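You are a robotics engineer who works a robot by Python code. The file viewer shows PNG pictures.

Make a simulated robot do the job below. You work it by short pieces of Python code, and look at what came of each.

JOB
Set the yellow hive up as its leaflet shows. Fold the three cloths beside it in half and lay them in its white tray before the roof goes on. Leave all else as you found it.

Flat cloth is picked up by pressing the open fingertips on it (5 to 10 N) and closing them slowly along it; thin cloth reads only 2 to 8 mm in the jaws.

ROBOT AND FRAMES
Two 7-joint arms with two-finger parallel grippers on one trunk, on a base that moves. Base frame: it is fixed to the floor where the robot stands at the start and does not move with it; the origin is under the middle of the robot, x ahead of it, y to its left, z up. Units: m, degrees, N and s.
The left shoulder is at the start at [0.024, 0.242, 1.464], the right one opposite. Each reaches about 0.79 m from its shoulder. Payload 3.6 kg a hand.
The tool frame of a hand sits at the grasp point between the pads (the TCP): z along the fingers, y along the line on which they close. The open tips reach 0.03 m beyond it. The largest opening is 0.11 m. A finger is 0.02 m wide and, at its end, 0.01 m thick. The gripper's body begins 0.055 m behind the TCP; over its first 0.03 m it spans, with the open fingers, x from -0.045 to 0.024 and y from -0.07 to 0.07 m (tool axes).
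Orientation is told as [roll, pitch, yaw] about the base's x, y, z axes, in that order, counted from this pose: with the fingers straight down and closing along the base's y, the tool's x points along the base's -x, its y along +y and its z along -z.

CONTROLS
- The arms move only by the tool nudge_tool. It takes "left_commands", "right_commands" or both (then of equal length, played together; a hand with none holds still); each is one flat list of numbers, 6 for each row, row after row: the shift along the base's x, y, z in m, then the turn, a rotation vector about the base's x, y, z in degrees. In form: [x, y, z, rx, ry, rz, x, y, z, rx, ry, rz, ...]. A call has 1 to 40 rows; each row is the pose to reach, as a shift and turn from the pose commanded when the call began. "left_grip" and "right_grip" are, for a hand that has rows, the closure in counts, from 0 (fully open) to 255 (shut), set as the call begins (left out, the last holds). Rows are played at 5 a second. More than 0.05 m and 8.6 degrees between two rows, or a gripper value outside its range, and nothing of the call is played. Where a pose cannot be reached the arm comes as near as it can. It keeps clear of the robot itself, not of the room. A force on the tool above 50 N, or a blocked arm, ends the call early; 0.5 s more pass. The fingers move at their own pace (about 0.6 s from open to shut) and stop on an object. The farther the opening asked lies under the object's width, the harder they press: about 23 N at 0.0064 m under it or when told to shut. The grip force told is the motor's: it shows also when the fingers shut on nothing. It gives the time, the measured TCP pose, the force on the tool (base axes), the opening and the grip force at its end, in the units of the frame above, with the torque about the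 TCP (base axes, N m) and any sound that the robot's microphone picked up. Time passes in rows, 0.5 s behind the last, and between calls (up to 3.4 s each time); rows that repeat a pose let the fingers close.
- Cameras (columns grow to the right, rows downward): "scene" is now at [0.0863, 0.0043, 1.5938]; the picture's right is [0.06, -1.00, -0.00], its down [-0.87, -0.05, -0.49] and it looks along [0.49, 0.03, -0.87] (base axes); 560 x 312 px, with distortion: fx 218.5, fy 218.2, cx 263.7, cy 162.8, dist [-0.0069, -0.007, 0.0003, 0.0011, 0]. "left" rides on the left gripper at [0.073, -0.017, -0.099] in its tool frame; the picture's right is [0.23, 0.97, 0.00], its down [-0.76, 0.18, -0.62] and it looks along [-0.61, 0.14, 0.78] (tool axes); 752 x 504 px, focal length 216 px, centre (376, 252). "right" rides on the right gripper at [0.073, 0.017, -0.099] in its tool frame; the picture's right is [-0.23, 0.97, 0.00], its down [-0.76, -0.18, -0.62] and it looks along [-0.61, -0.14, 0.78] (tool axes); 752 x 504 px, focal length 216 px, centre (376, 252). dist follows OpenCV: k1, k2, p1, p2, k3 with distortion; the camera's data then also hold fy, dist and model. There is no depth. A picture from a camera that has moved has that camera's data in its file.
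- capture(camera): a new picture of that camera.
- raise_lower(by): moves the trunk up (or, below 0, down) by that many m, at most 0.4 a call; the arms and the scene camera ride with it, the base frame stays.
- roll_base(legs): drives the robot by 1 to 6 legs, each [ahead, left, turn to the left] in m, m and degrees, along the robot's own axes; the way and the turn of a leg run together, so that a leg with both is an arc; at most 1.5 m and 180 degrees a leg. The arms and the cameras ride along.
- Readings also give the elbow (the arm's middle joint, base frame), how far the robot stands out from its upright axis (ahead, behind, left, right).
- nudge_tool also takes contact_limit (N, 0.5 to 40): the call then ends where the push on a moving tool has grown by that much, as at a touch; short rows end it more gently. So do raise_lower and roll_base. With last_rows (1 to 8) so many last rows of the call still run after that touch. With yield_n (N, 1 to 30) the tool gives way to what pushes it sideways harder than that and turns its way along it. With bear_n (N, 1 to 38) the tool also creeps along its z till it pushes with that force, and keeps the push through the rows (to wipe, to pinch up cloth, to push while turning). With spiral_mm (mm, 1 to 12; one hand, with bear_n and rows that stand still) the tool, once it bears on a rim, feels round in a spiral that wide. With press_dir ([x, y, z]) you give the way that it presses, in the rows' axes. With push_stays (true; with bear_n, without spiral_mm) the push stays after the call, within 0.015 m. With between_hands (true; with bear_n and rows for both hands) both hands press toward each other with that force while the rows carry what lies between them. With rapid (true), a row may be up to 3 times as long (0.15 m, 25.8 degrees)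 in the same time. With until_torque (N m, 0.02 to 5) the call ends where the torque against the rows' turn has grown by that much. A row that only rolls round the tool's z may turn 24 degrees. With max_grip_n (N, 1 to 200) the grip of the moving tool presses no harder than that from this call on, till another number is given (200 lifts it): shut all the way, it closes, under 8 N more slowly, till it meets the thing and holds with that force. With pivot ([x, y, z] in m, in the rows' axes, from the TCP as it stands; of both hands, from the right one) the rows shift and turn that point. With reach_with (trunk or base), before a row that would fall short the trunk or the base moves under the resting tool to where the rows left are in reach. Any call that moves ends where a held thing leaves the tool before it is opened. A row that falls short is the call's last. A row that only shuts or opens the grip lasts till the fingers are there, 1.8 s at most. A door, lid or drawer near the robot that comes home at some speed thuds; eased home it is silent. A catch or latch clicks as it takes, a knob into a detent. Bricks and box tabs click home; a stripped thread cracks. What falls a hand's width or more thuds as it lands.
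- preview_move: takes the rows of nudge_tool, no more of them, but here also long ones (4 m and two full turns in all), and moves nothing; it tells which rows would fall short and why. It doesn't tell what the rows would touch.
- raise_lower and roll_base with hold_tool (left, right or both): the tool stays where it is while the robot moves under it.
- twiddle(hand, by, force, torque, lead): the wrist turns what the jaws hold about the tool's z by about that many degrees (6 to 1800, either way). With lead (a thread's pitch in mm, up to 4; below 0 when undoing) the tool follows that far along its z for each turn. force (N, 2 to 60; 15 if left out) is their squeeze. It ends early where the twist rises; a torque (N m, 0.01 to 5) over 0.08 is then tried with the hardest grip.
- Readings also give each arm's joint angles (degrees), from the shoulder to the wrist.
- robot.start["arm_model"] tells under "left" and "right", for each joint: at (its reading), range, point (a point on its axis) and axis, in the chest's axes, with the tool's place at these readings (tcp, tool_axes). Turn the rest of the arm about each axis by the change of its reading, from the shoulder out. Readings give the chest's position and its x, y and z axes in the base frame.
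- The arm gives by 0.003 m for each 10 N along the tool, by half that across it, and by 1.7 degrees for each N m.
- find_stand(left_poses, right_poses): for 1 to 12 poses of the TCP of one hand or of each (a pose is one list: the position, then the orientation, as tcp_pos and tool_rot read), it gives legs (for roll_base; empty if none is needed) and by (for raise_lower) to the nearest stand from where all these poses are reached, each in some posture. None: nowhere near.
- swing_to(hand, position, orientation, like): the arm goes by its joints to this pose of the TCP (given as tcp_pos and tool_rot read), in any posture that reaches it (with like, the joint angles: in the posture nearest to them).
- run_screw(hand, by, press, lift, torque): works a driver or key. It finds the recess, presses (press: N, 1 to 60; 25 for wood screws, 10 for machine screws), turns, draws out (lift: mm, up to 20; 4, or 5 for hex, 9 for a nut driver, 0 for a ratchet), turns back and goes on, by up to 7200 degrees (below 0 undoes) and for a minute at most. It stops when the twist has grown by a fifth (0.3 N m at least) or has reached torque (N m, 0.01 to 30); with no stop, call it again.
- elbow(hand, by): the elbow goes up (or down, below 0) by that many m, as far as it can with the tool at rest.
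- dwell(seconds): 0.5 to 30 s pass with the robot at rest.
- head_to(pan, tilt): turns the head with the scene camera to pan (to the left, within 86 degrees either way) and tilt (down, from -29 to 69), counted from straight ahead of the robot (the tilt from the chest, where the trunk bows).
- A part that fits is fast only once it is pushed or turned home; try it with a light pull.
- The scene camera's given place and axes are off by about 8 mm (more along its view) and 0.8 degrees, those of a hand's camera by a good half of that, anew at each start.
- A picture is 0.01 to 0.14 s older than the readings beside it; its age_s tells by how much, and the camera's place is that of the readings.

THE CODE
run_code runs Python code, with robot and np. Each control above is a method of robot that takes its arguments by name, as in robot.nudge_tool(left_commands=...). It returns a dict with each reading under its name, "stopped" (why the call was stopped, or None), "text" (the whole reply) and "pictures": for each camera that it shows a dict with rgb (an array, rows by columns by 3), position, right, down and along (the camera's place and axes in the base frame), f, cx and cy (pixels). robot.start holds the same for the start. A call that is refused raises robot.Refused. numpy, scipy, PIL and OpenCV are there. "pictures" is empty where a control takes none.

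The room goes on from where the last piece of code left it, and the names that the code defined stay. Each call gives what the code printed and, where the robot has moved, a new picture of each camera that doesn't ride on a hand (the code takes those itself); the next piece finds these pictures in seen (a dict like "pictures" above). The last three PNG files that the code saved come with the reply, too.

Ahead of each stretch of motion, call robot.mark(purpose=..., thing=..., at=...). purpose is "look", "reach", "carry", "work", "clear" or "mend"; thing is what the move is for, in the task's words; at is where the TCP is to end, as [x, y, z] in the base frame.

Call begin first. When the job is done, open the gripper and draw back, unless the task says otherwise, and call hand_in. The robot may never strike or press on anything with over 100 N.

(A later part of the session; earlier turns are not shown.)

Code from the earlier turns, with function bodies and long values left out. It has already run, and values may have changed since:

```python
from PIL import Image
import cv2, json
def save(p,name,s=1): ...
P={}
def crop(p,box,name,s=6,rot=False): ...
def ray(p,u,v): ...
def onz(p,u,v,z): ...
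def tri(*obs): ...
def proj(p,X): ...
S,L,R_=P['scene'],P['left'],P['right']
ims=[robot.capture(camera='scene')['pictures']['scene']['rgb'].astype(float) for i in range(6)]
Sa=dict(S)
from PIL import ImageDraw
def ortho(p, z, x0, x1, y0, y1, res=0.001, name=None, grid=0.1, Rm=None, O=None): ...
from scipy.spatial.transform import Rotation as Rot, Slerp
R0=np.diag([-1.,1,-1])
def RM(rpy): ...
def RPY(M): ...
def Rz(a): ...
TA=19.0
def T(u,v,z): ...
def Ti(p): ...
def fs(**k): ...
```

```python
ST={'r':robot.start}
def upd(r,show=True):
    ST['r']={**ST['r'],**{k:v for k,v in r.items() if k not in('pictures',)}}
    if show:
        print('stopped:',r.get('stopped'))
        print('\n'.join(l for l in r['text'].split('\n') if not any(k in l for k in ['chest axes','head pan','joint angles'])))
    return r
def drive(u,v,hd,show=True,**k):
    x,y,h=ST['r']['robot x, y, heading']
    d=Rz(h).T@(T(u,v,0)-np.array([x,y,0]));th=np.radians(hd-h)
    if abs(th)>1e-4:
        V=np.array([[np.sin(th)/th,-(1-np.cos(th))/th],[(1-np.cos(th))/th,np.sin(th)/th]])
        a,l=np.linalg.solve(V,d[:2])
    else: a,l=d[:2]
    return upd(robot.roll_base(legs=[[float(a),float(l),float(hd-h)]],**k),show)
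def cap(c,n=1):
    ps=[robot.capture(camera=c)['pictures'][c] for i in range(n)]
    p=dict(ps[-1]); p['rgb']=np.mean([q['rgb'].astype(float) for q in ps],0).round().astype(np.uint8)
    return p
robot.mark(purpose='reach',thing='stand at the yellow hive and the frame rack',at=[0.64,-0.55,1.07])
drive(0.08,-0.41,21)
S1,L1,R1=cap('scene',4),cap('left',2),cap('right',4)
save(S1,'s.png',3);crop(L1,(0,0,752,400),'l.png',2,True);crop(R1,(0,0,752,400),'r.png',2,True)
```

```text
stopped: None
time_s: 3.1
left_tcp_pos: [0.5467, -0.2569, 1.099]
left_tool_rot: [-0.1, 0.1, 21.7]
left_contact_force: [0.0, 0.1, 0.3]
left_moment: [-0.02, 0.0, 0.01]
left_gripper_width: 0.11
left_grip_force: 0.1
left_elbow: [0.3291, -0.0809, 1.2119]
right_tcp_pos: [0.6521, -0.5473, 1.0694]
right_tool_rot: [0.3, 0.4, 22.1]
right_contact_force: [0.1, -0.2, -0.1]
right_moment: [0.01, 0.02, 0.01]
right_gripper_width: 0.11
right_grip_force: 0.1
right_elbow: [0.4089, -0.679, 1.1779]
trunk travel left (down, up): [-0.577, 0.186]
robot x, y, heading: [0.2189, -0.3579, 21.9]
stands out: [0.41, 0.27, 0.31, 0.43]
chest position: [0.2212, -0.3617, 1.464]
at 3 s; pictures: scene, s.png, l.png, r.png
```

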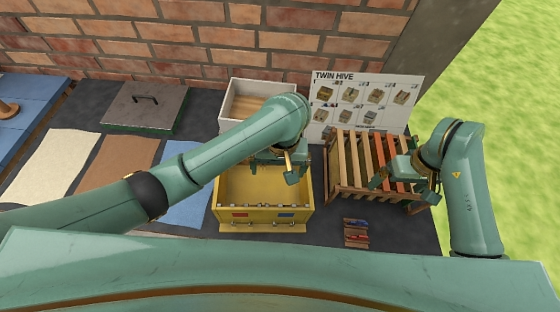

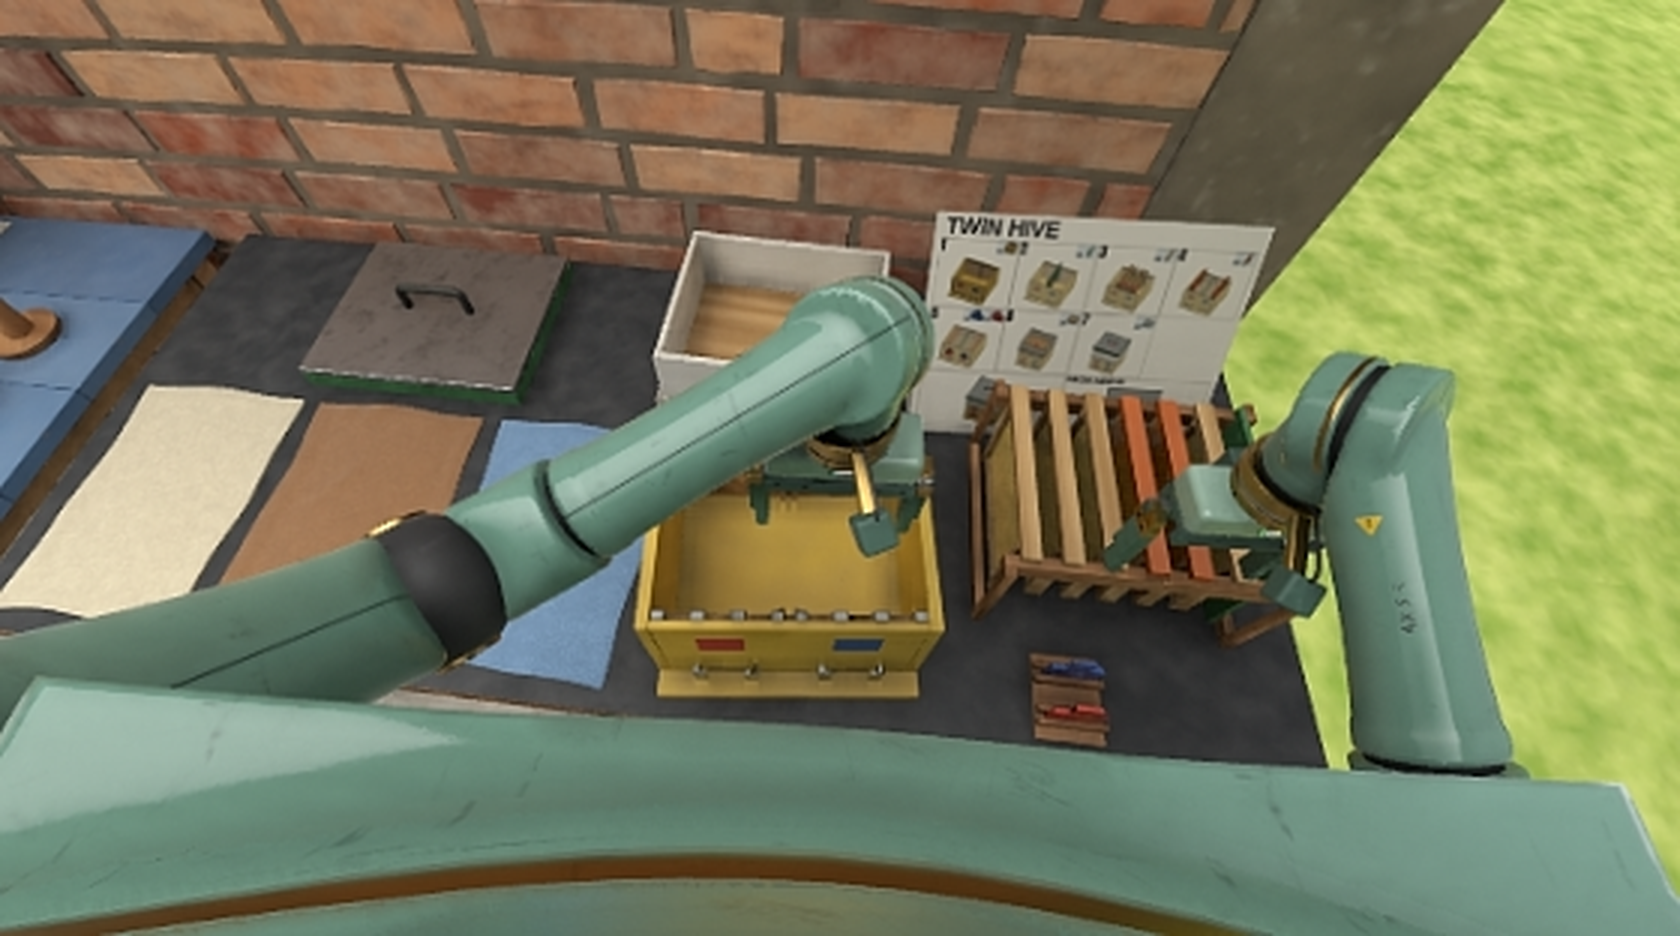

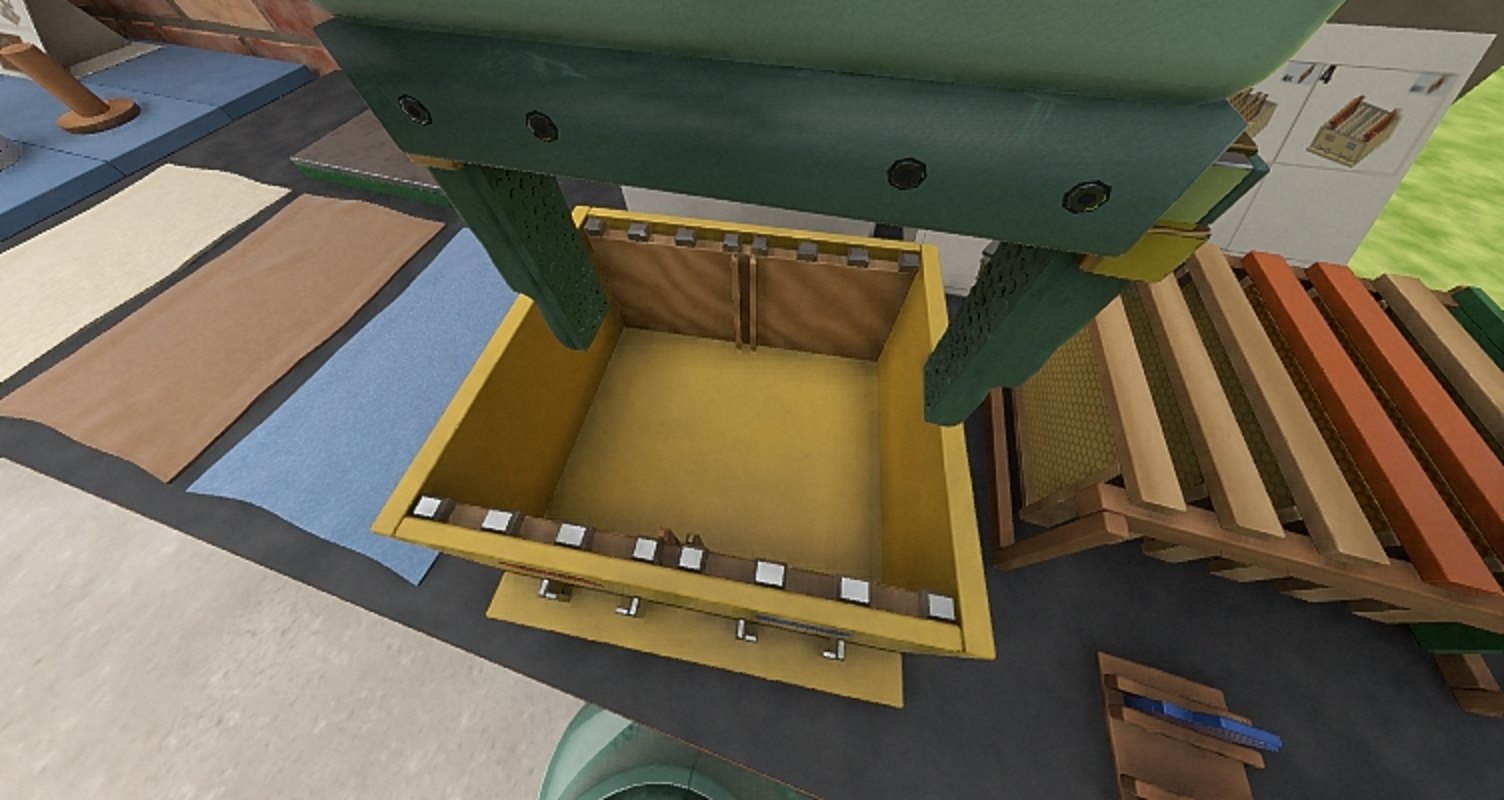

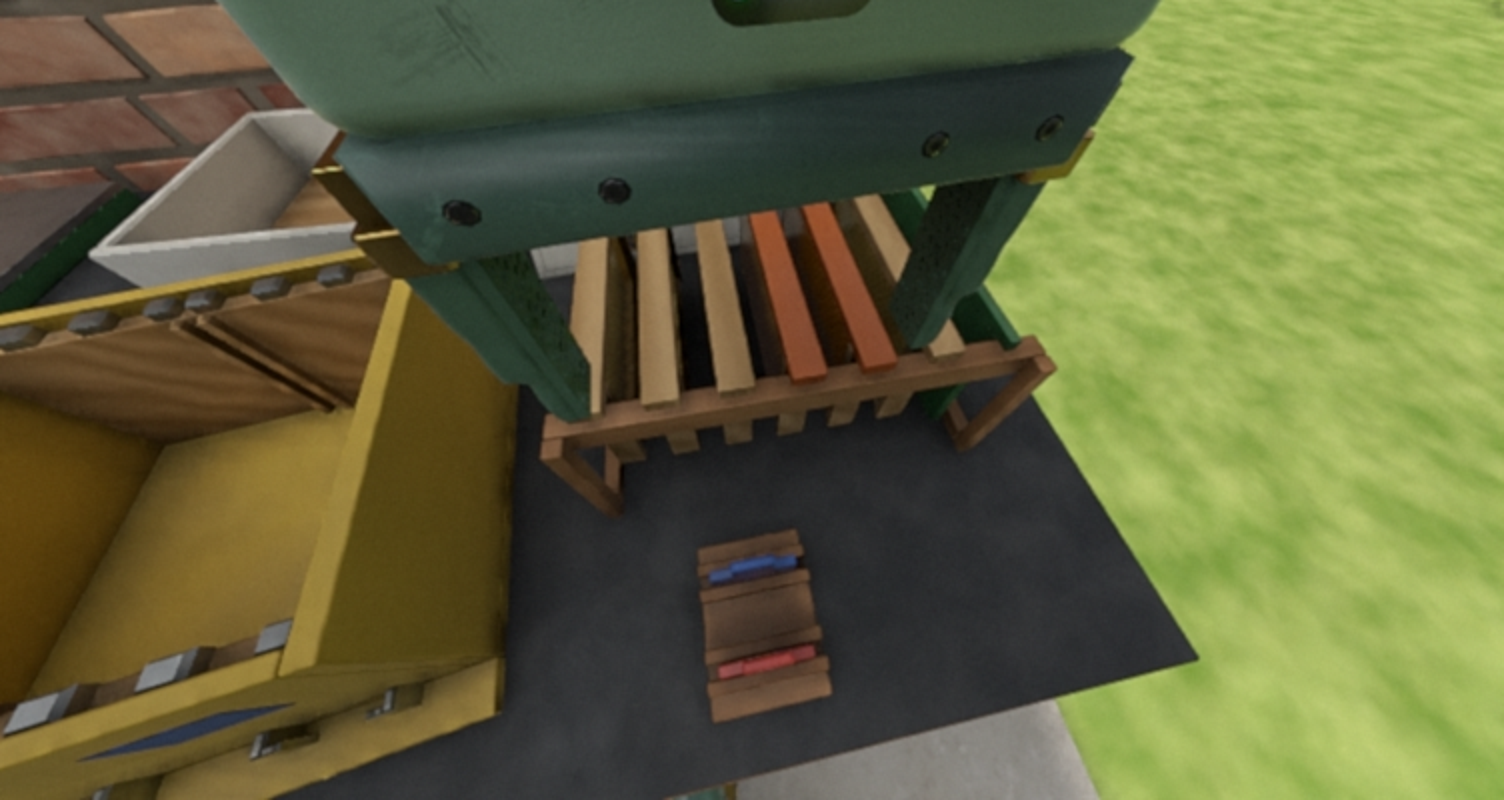

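```python
def hp(p,U,V,h=400,s=2): return (p,752-U/s-.5,h-V/s-.5)
def sp(p,U,V,s=3): return (p,U/s-.5,V/s-.5)
def tt(n,*o):
    X,e=tri(*o);print(n,'T',Ti(X),'B',X,e);return X
tt('leaf tl',sp(S,968,113),sp(S1,937,212))
tt('leaf tr',sp(S,1215,68),sp(S1,1275,227),hp(L1,1497,35))
tt('leaf bl',sp(S1,922,431),hp(L1,948,295))
tt('tray bl',sp(S,719,200),sp(S1,694,230),hp(R1,246,112))
tt('tray fl',sp(S1,653,353),hp(R1,90,256))
tt('tray br',sp(S,899,176),sp(S1,890,252))
tt('hive fr',sp(S,1139,435),sp(S1,945,630),hp(L1,996,658),(L,189/2,489/2))
tt('hive fl',sp(S1,635,627),hp(L1,372,529),(R_,1172/2,390/2))
tt('hive br',sp(S,1022,291),hp(L1,937,245))
tt('roof fl',sp(S,378,441),sp(S1,300,369),hp(L1,290,158))
tt('roof fr',sp(S,615,393),sp(S1,514,389))
tt('roof br',sp(S,594,265),sp(S1,567,256))
tt('blue nr',sp(S,844,611),sp(S1,601,688),hp(L1,418,585),(L,708/2,280/2))
tt('rack fl top',sp(S1,1008,572),hp(R1,543,458))
tt('table corner',hp(R1,1198,658),(R_,426/2,591/2))
crop(L1,(0,280,160,400),'a.png',8,True)
```

```text
leaf tl T [ 0.898  -0.5046  1.0553] B [ 1.0134 -0.1848  1.0553] [0.0026, 0.0026]
leaf tr T [ 0.9215 -0.9285  1.0496] B [ 1.1736 -0.5779  1.0496] [0.0056, 0.0036, 0.009]
leaf bl T [ 0.6446 -0.527   0.911 ] B [ 0.7811 -0.2884  0.911 ] [0.0198, 0.0198]
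tray bl T [ 1.0262 -0.1527  0.8836] B [1.02   0.1897 0.8836] [0.0111, 0.0071, 0.0155]
tray fl T [ 0.7719 -0.1326  0.8692] B [0.773  0.126  0.8692] [0.0108, 0.0108]
tray br T [ 1.0011 -0.462   0.8988] B [ 1.097  -0.1109  0.8988] [0.0003, 0.0003]
hive fr T [ 0.387  -0.5348  0.959 ] B [ 0.54   -0.3796  0.959 ] [0.0085, 0.0028, 0.0075, 0.006]
hive fl T [ 0.3568 -0.2285  0.9376] B [ 0.4117 -0.0999  0.9376] [0.0101, 0.0076, 0.0054]
hive br T [ 0.6784 -0.5272  0.9196] B [ 0.8131 -0.2776  0.9196] [0.002, 0.002]
roof fl T [0.7384 0.4159 0.8106] B [0.5627 0.6336 0.8106] [0.0095, 0.009, 0.0135]
roof fr T [0.7244 0.068  0.8346] B [0.6628 0.3001 0.8346] [0.0004, 0.0004]
roof br T [0.9979 0.0654 0.8403] B [0.9222 0.3867 0.8403] [0.0027, 0.0027]
blue nr T [ 0.3256 -0.1662  0.7875] B [ 0.362  -0.0512  0.7875] [0.0101, 0.0117, 0.0117, 0.0086]
rack fl top T [ 0.4708 -0.6105  0.917 ] B [ 0.6439 -0.4239  0.917 ] [0.0063, 0.0063]
table corner T [ 0.3005 -1.0204  0.7698] B [ 0.6163 -0.8669  0.7698] [0.0039, 0.0039]
at 3 s; pictures: a.png
```

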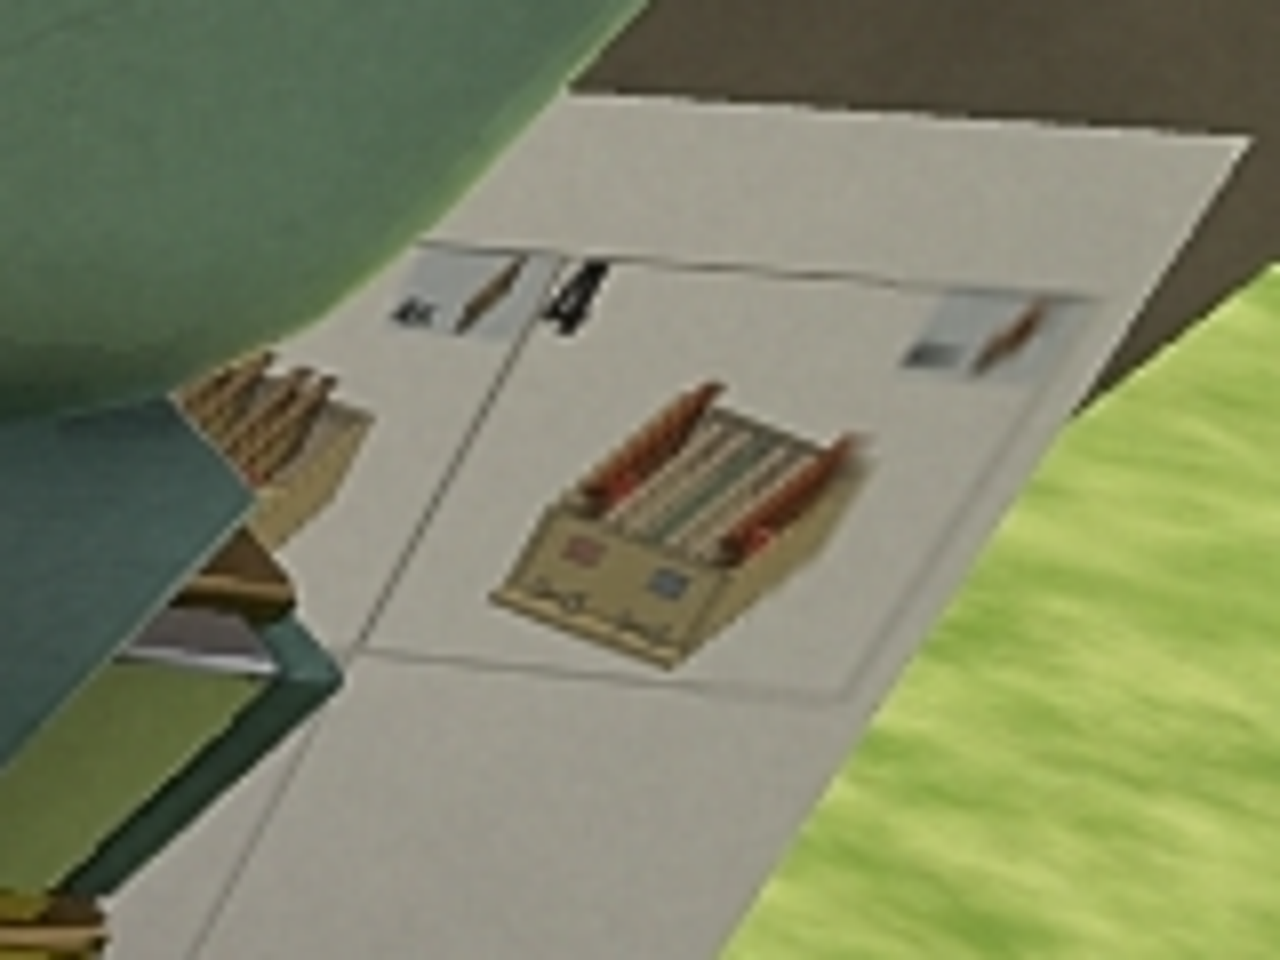

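```python
def pose(h):
    r=ST['r'];return np.array(r[h+'_tcp_pos']),RM(r[h+'_tool_rot'])
def ang(A,B): return np.degrees(np.linalg.norm(Rot.from_matrix(B@A.T).as_rotvec()))
def path(h,wps,step=0.04,astep=7.5,n=None,blend=0.04,ease=True,start=None):
    """wps: list of (pos, Rmatrix or rpy or None) in base frame -> list of (pos,R), corners rounded"""
    p0,M0=start if start is not None else pose(h)
    ps=[p0];Ms=[M0]
    for p,M in wps:
        ps.append(np.array(p,float) if p is not None else ps[-1])
        Ms.append(Ms[-1] if M is None else (RM(M) if np.ndim(M)==1 else np.array(M)))
    c=[max(np.linalg.norm(ps[i+1]-ps[i])/step,ang(Ms[i],Ms[i+1])/astep,1e-3) for i in range(len(ps)-1)]
    s=np.concatenate([[0],np.cumsum(c)]);ps=np.array(ps);sl=Slerp(s,Rot.from_matrix(Ms))
    def pos(t):
        P=np.array([np.interp(t,s,ps[:,k]) for k in range(3)])
        for i in range(1,len(s)-1):
            b=min(blend/step,c[i-1]/2,c[i]/2)
            if b>1e-6 and abs(t-s[i])<b:
                A=np.array([np.interp(s[i]-b,s,ps[:,k]) for k in range(3)]);C=np.array([np.interp(s[i]+b,s,ps[:,k]) for k in range(3)])
                w=(t-s[i]+b)/(2*b);P=(1-w)**2*A+2*w*(1-w)*ps[i]+w*w*C
        return P
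    N=n or int(np.ceil(s[-1]+(1.0 if ease and s[-1]>1.5 else 0)))
    N=max(N,1)
    w=np.ones(N)
    if ease and N>=3: w[0]=w[-1]=0.5
    ts=np.cumsum(w)/w.sum()*s[-1]
    return [(pos(t),sl(min(t,s[-1])).as_matrix()) for t in ts]
def rows(h,pl,start=None):
    p0,M0=start if start is not None else pose(h);o=[]
    for p,M in pl: o+=list(p-p0)+list(Rot.from_matrix(M@M0.T).as_rotvec(degrees=True))
    return [round(float(x),5) for x in o]
def build(left=None,right=None,hold=0,**k):
    W={h:w for h,w in (('left',left),('right',right)) if w is not None}
    N=k.pop('n',None) or max(len(path(h,w,**k)) for h,w in W.items())
    a={}
    for h,w in W.items():
        pl=path(h,w,n=N,**k);pl+= [pl[-1]]*hold
        a[h+'_commands']=rows(h,pl)
    return a
def pv(left=None,right=None,**k):
    r=robot.preview_move(**build(left,right,**k));print(r['text']);return r
def brief(r,hs=('left','right')):
    print('t',r.get('time_s'),'stopped:',r.get('stopped'))
    for h in hs:
        print(h,'T',Ti(r[h+'_tcp_pos']),'rot',r[h+'_tool_rot'],'F',r[h+'_contact_force'],'M',r[h+'_moment'],'w',r[h+'_gripper_width'],'g',r[h+'_grip_force'],'elb',Ti(r[h+'_elbow']).round(2))
    known=('time_s','left_','right_','trunk travel','robot x','stands out','chest','head pan')
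    ex=[l for l in r['text'].split('\n') if not l.startswith(known) or 'mean' in l]
    if ex: print('>>',ex)
def mv(left=None,right=None,lg=None,rg=None,step=0.04,astep=7.5,hold=0,blend=0.04,ease=True,n=None,**k):
    a=build(left,right,hold=hold,step=step,astep=astep,blend=blend,ease=ease,n=n)
    if lg is not None: a['left_grip']=int(lg)
    if rg is not None: a['right_grip']=int(rg)
    r=robot.nudge_tool(**a,**k);upd(r,False);brief(r,[h for h in('left','right') if h+'_commands' in a]);return r
def G(w): return int(round(255*(1-w/0.11)))
robot.mark(purpose='reach',thing='working height for the hive',at=ST['r']['right_tcp_pos'])
r=upd(robot.raise_lower(by=-0.17,hold_tool='both'))
print(r['chest axes'])
pv(left=[(T(0.685,-0.545,1.06),[0,-40,-3])])
pv(right=[(T(0.60,-0.87,1.10),[0,0,19])])
```

```text
stopped: None
time_s: 5.4
left_tcp_pos: [0.5461, -0.256, 1.1002]
left_tool_rot: [0.0, 0.1, 21.7]
left_contact_force: [0.0, 0.1, 0.0]
left_moment: [-0.02, 0.0, 0.01]
left_gripper_width: 0.11
left_grip_force: 0.1
left_elbow: [0.402, -0.0271, 1.1871]
right_tcp_pos: [0.652, -0.5472, 1.0701]
right_tool_rot: [0.2, 0.4, 22.1]
right_contact_force: [0.0, 0.1, 0.1]
right_moment: [-0.01, 0.0, -0.01]
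right_gripper_width: 0.11
right_grip_force: 0.1
right_elbow: [0.4831, -0.749, 1.1409]
right hand out of reach, approached as far as the arm can: row 1
trunk travel left (down, up): [-0.47, 0.293]
robot x, y, heading: [0.2189, -0.3579, 21.9]
stands out: [0.4, 0.27, 0.31, 0.54]
chest position: [0.2298, -0.3575, 1.3577]
[[0.9274, 0.3722, -0.038], [-0.3724, 0.9281, 0.0001], [0.0353, 0.0141, 0.9993]]
every row is in reach
every row is in reach
at 5 s; pictures: scene
```

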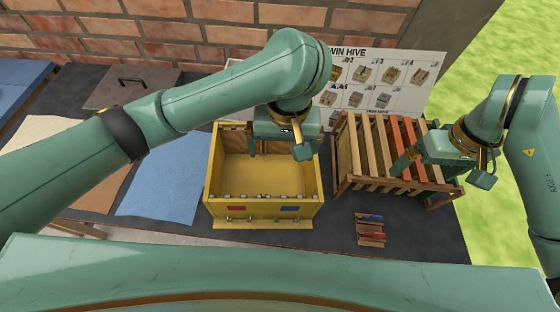

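```python
print(Ti(onz(*hp(R1,1010,342),0.93)),Ti(onz(*hp(R1,897,195),0.93)))
robot.mark(purpose='look',thing="the hive's leaflet",at=list(T(0.685,-0.545,1.06)))
mv(left=[(T(0.685,-0.545,1.06),[0,-40,-3])],right=[(T(0.585,-0.87,1.08),[0,0,19])],rg=G(0.05))
S2,L2,R2=cap('scene',4),cap('left',6),cap('right',4)
crop(L2,(0,0,752,400),'l.png',2,True);crop(R2,(0,0,752,400),'r.png',2,True)
```

```text
[ 0.4824 -0.9065  0.93  ] [ 0.6355 -0.8907  0.93  ]
t 7.6 stopped: None
left T [ 0.6854 -0.5456  1.059 ] rot [-0.3, -39.8, -3.0] F [0.3, 0.2, -0.8] M [0.0, -0.05, -0.01] w 0.11 g 0.1 elb [ 0.37 -0.29  1.24]
right T [ 0.5848 -0.8701  1.0798] rot [0.1, 0.0, 19.2] F [-0.1, 0.2, -0.4] M [-0.05, -0.01, 0.0] w 0.05 g 0.0 elb [ 0.31 -0.83  1.17]
>> ["left joints allow a turn about the tool's z of: [230.0, -120.0]", "right joints allow a turn about the tool's z of: [80.0, -290.0]"]
at 8 s; pictures: scene, l.png, r.png
```

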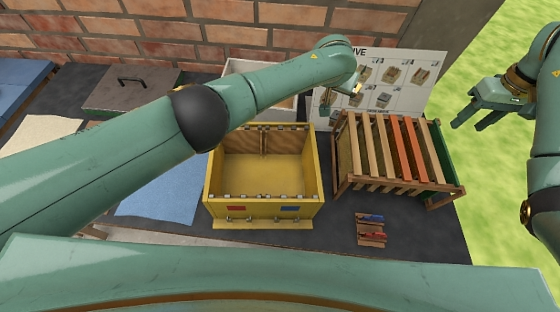

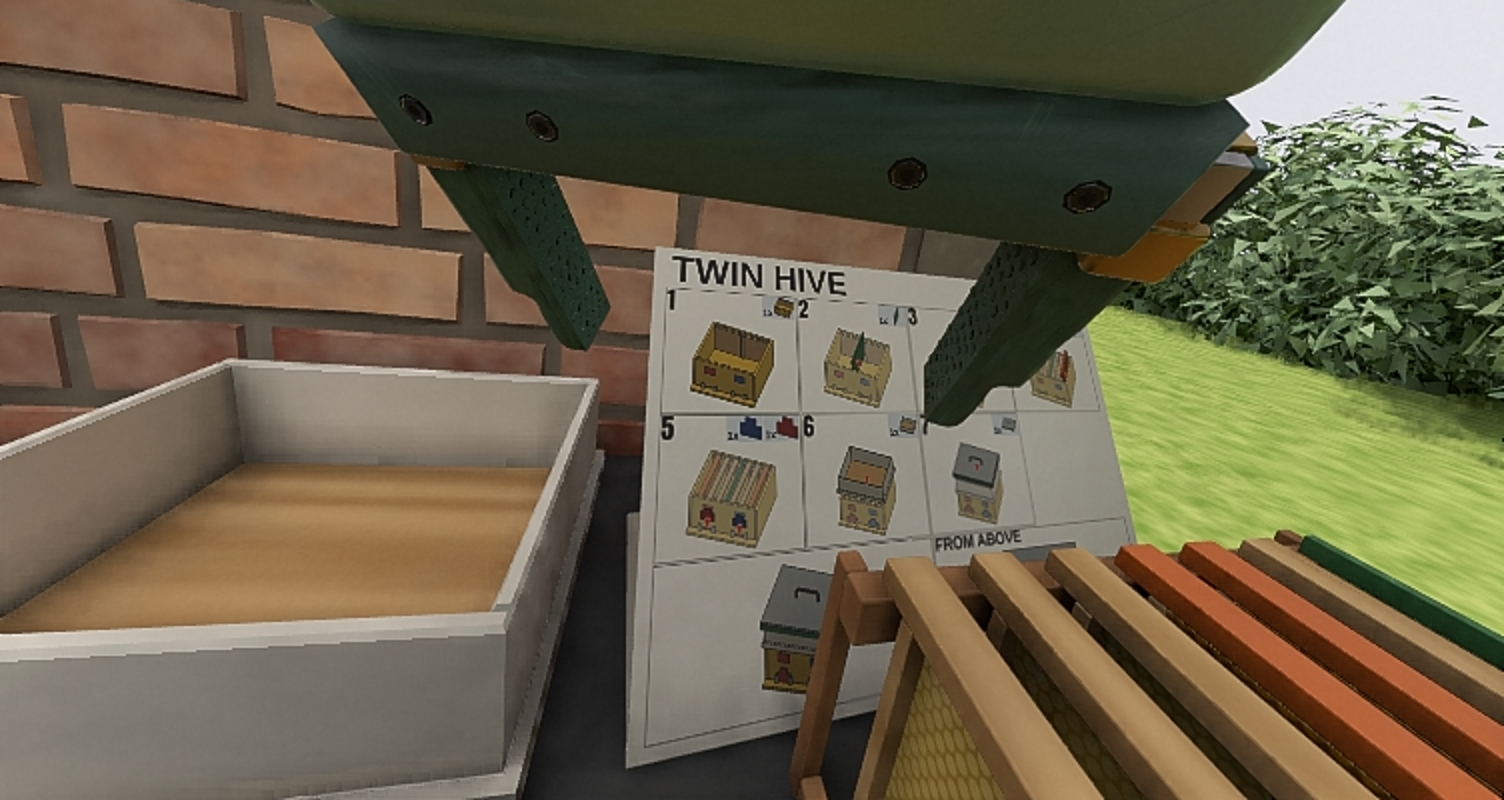

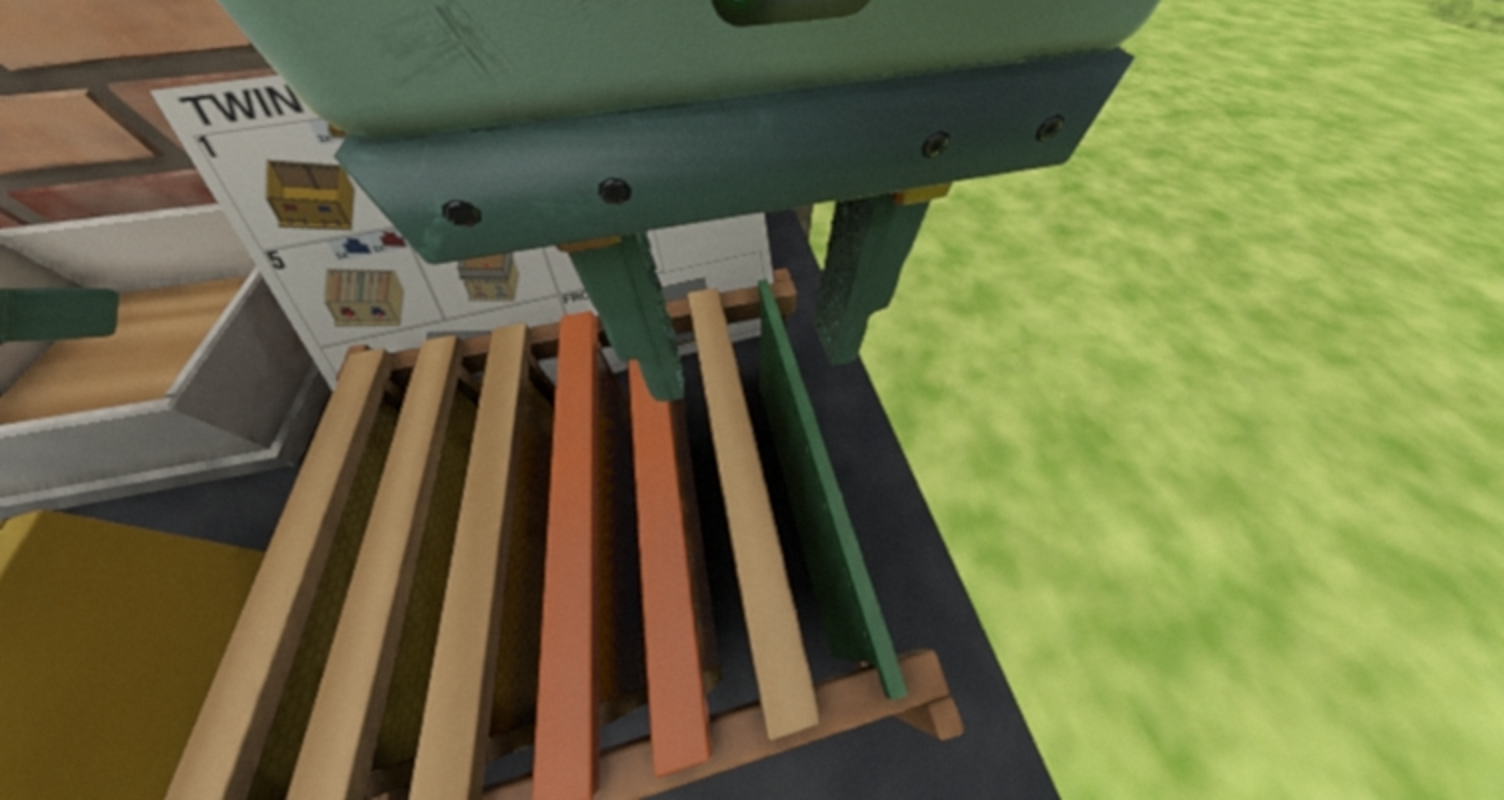

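```python
def cropR(p,U0,V0,U1,V1,name,s=6,h=400):
    crop(p,(int(752-U1/2),int(h-V1/2),int(752-U0/2),int(h-V0/2)),name,s,True)
cropR(L2,640,240,930,570,'a.png',9)
cropR(L2,860,280,1150,600,'b.png',9)
cropR(L2,620,520,920,780,'c.png',9)
```

```text
at 8 s; pictures: a.png, b.png, c.png
```

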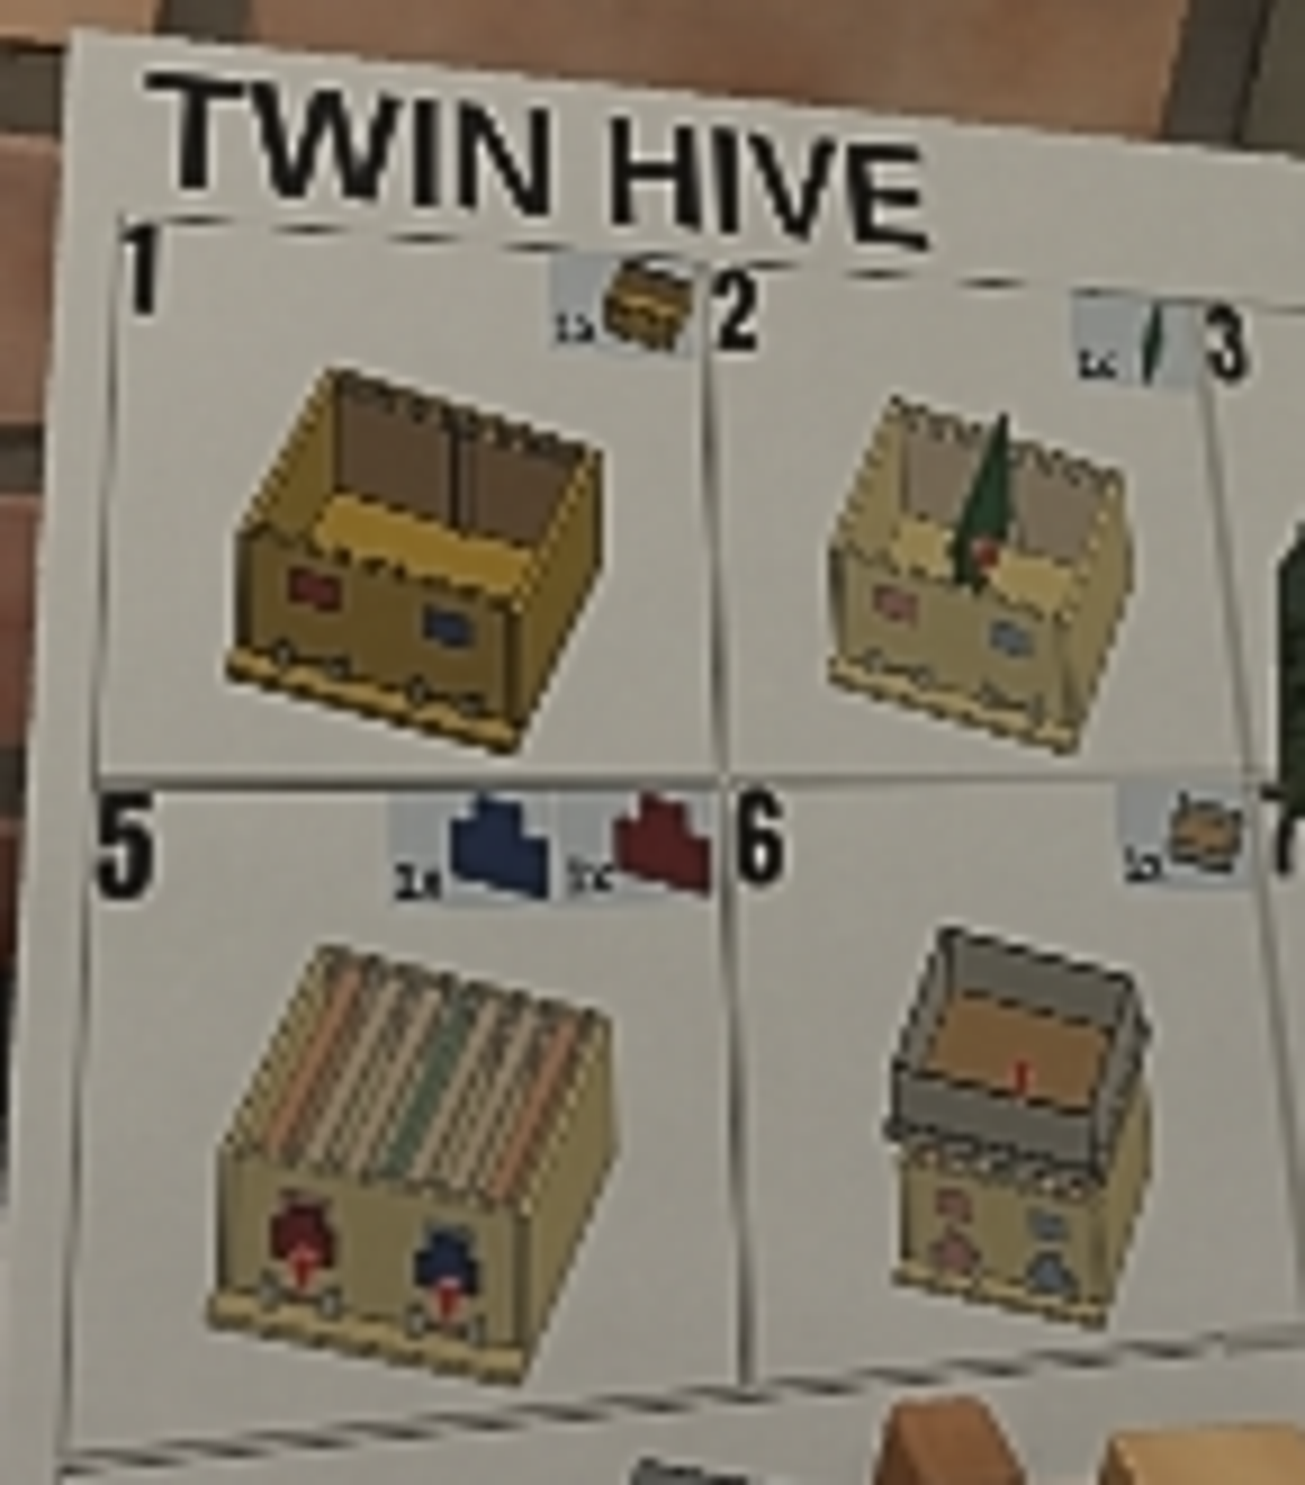

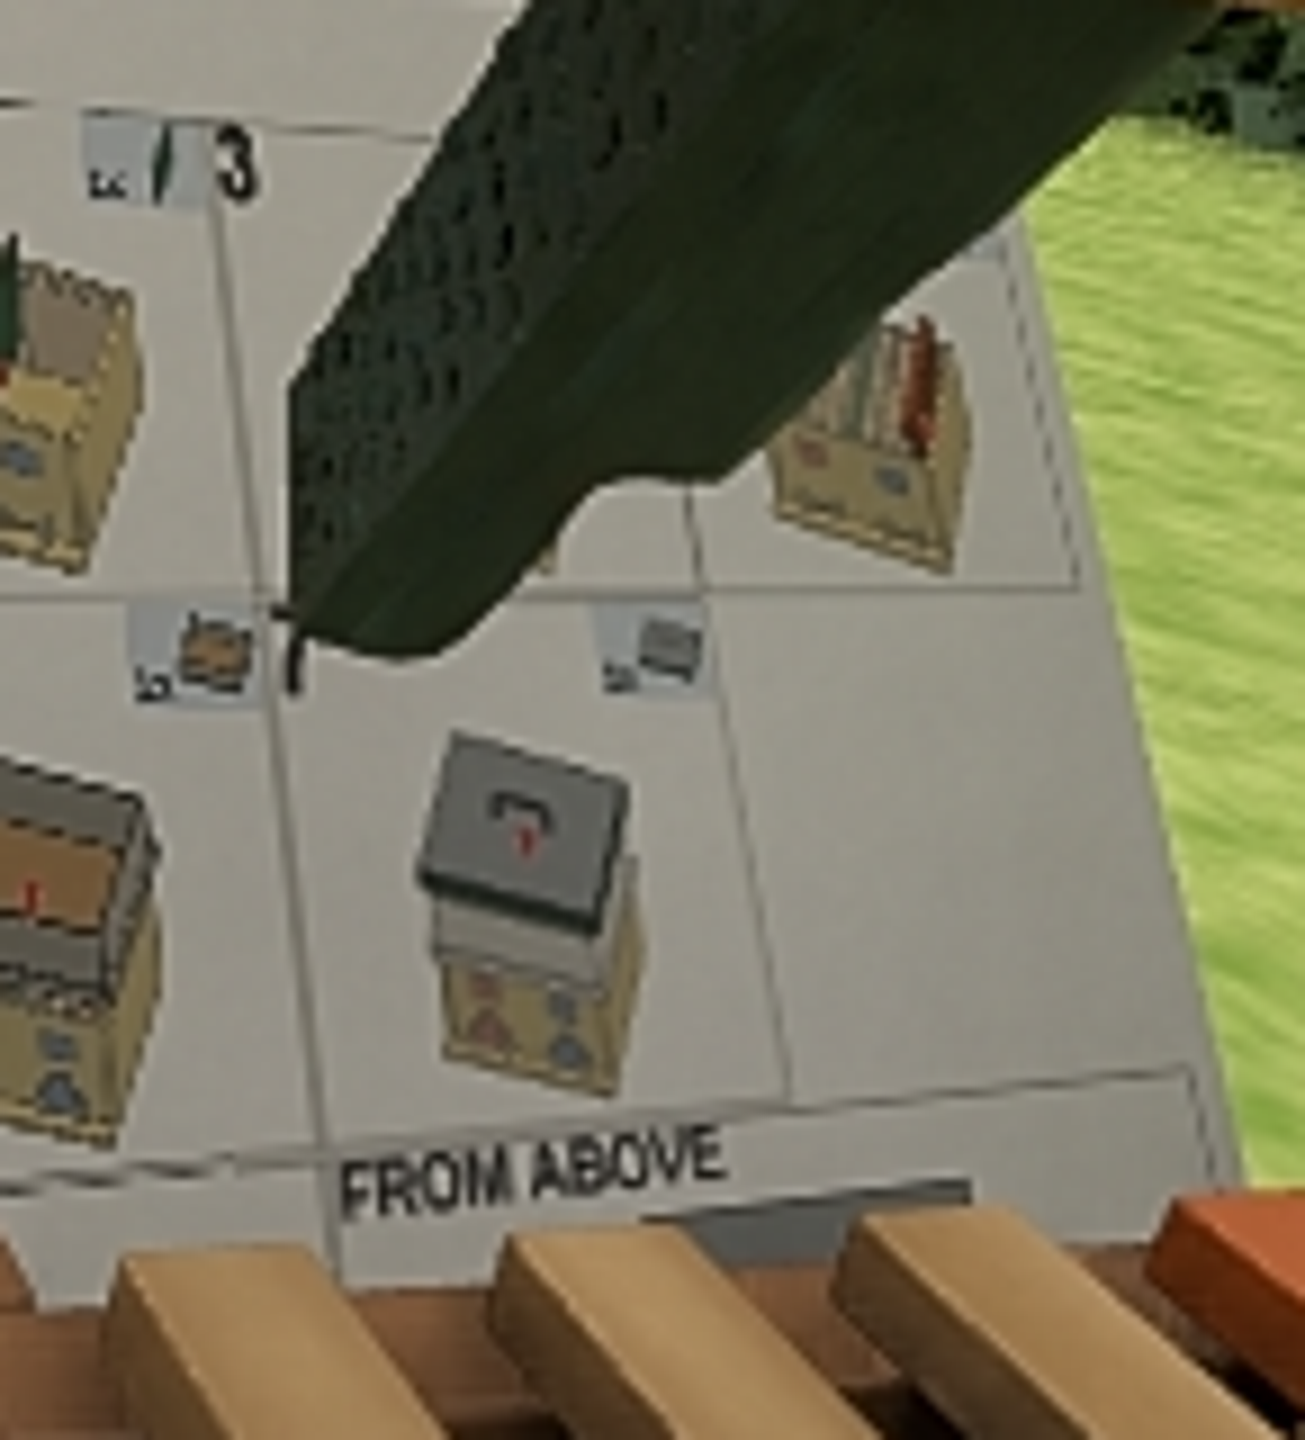

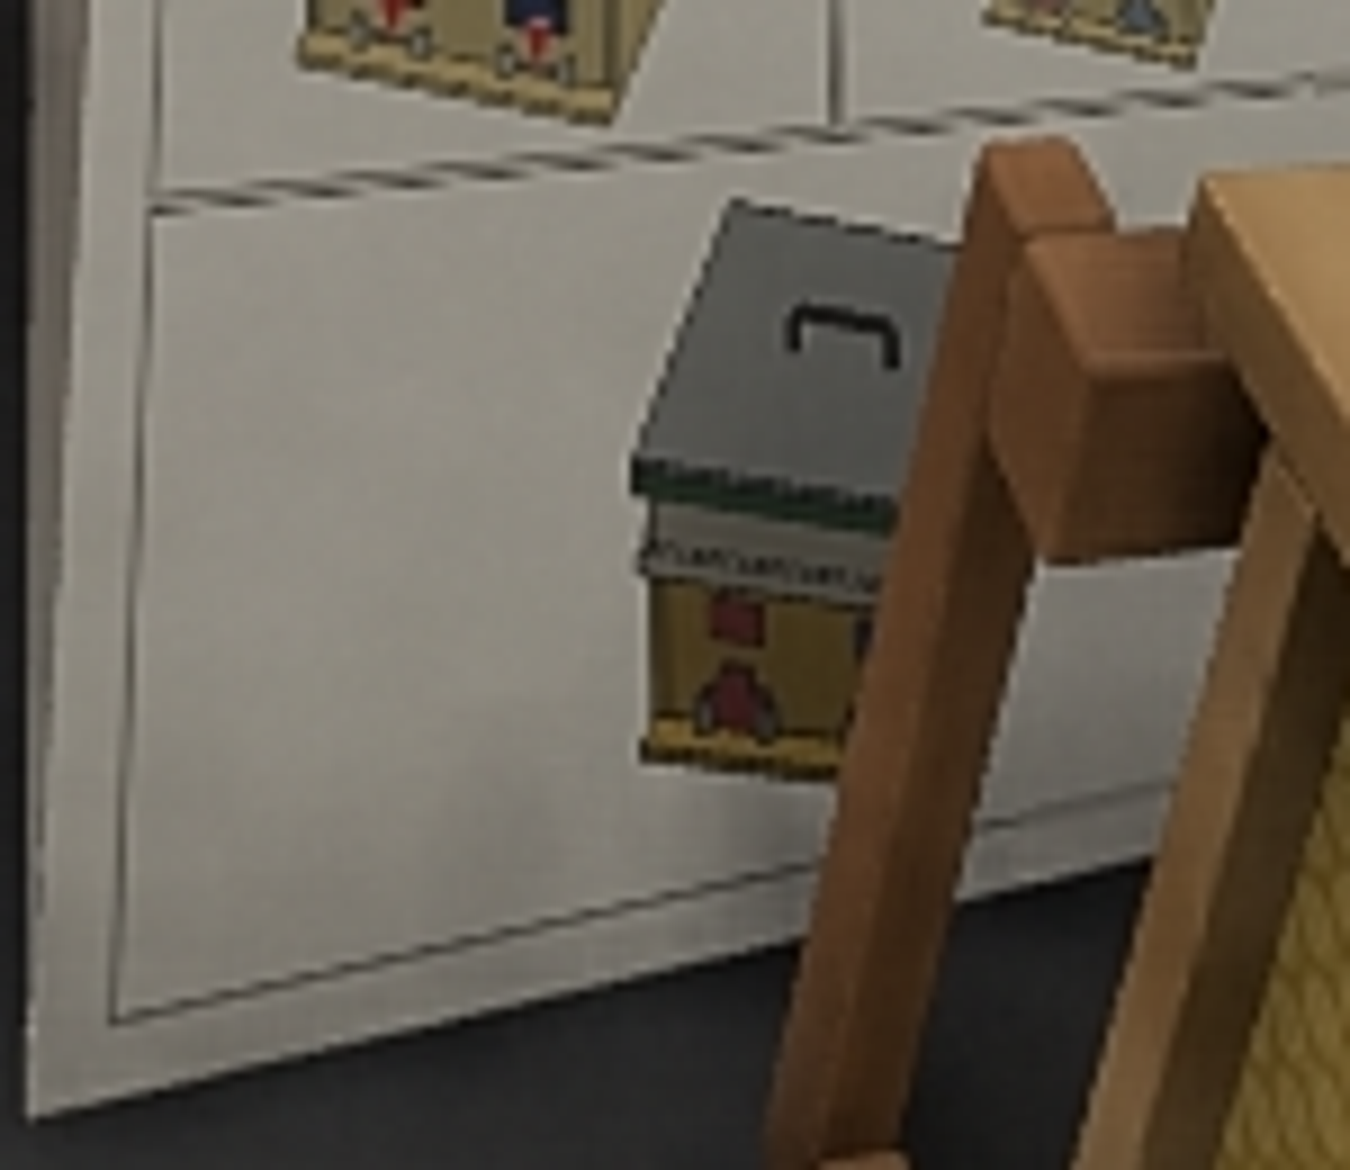

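```python
def gridcrop(p,box,name,s=8,g=10,pts=None,lines=None,gain=1.0,rot=False):
    """crop in raw pixel coordinates with labelled ticks; pixel centre convention"""
    x0,y0,x1,y1=box
    a=np.clip(255*(p['rgb']/255.)**(1/gain),0,255).astype(np.uint8)
    im=Image.fromarray(a).crop(box).resize(((x1-x0)*s,(y1-y0)*s),Image.BICUBIC);d=ImageDraw.Draw(im)
    f=lambda u,v:((u-x0+.5)*s,(v-y0+.5)*s)
    if g:
        for u in range(-(-x0//g)*g,x1,g):
            X,_=f(u,0);d.line([(X,0),(X,8)],fill=(255,255,0));d.text((X+2,8),str(u),fill=(255,255,0))
            for v in range(-(-y0//g)*g,y1,g):
                X,Y=f(u,v);d.rectangle([X-1,Y-1,X,Y],fill=(0,255,255))
        for v in range(-(-y0//g)*g,y1,g):
            _,Y=f(0,v);d.line([(0,Y),(8,Y)],fill=(255,255,0));d.text((10,Y-5),str(v),fill=(255,255,0))
    if pts is not None:
        for u,v in pts:
            X,Y=f(u,v);d.ellipse([X-3,Y-3,X+3,Y+3],outline=(255,0,0))
    if lines is not None:
        for a,b in lines: d.line([f(*a),f(*b)],fill=(255,0,255),width=1)
    im.save(name)
def fingerlines(w):
    Ls=[]
    for s in (1,-1):
        c=[np.array([x,s*(w/2+t),0.03]) for x,t in((.01,0),(-.01,0),(-.01,.01),(.01,.01))]
        for i in range(4): Ls.append((c[i],c[(i+1)%4]))
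        for i in (0,1): Ls.append((c[i],c[i]-[0,0,.08]))
    return Ls
def toolcam(h):
    sg=1 if h=='left' else -1
    return dict(position=np.array([0.073,-0.017*sg,-0.099]),f=216.1,cx=376.,cy=252.)
# nominal camera in the tool frame from readings
CT={}
for h,p in(('left',L2),('right',R2)):
    pos,M=pose(h)
    CT[h]=dict(position=M.T@(p['position']-pos),right=M.T@p['right'],down=M.T@p['down'],along=M.T@p['along'],f=p['f'],cx=p['cx'],cy=p['cy'])
    print(CT[h])
def pl(p,Ls): return [(proj(p,a)[0],proj(p,b)[0]) for a,b in Ls]
gridcrop(L1,(180,170,560,350),'a.png',4,20,lines=pl(CT['left'],fingerlines(.11)),gain=1.6)
gridcrop(R1,(200,170,580,350),'b.png',4,20,lines=pl(CT['right'],fingerlines(.11)),gain=1.6)
gridcrop(R2,(200,170,580,350),'c.png',4,20,lines=pl(CT['right'],fingerlines(.05)),gain=1.6)
```

```text
{'position': array([ 0.0736, -0.016 , -0.0986]), 'right': array([ 0.2269,  0.9739, -0.0007]), 'down': array([-0.7618,  0.177 , -0.6231]), 'along': array([-0.6068,  0.1418,  0.7822]), 'f': 216.1, 'cx': 376.0, 'cy': 252.0}
{'position': array([ 0.0735,  0.0178, -0.0989]), 'right': array([-0.2266,  0.974 ,  0.0007]), 'down': array([-0.7615, -0.1769, -0.6235]), 'along': array([-0.6072, -0.1418,  0.7818]), 'f': 216.1, 'cx': 376.0, 'cy': 252.0}
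at 8 s; pictures: a.png, b.png, c.png
```

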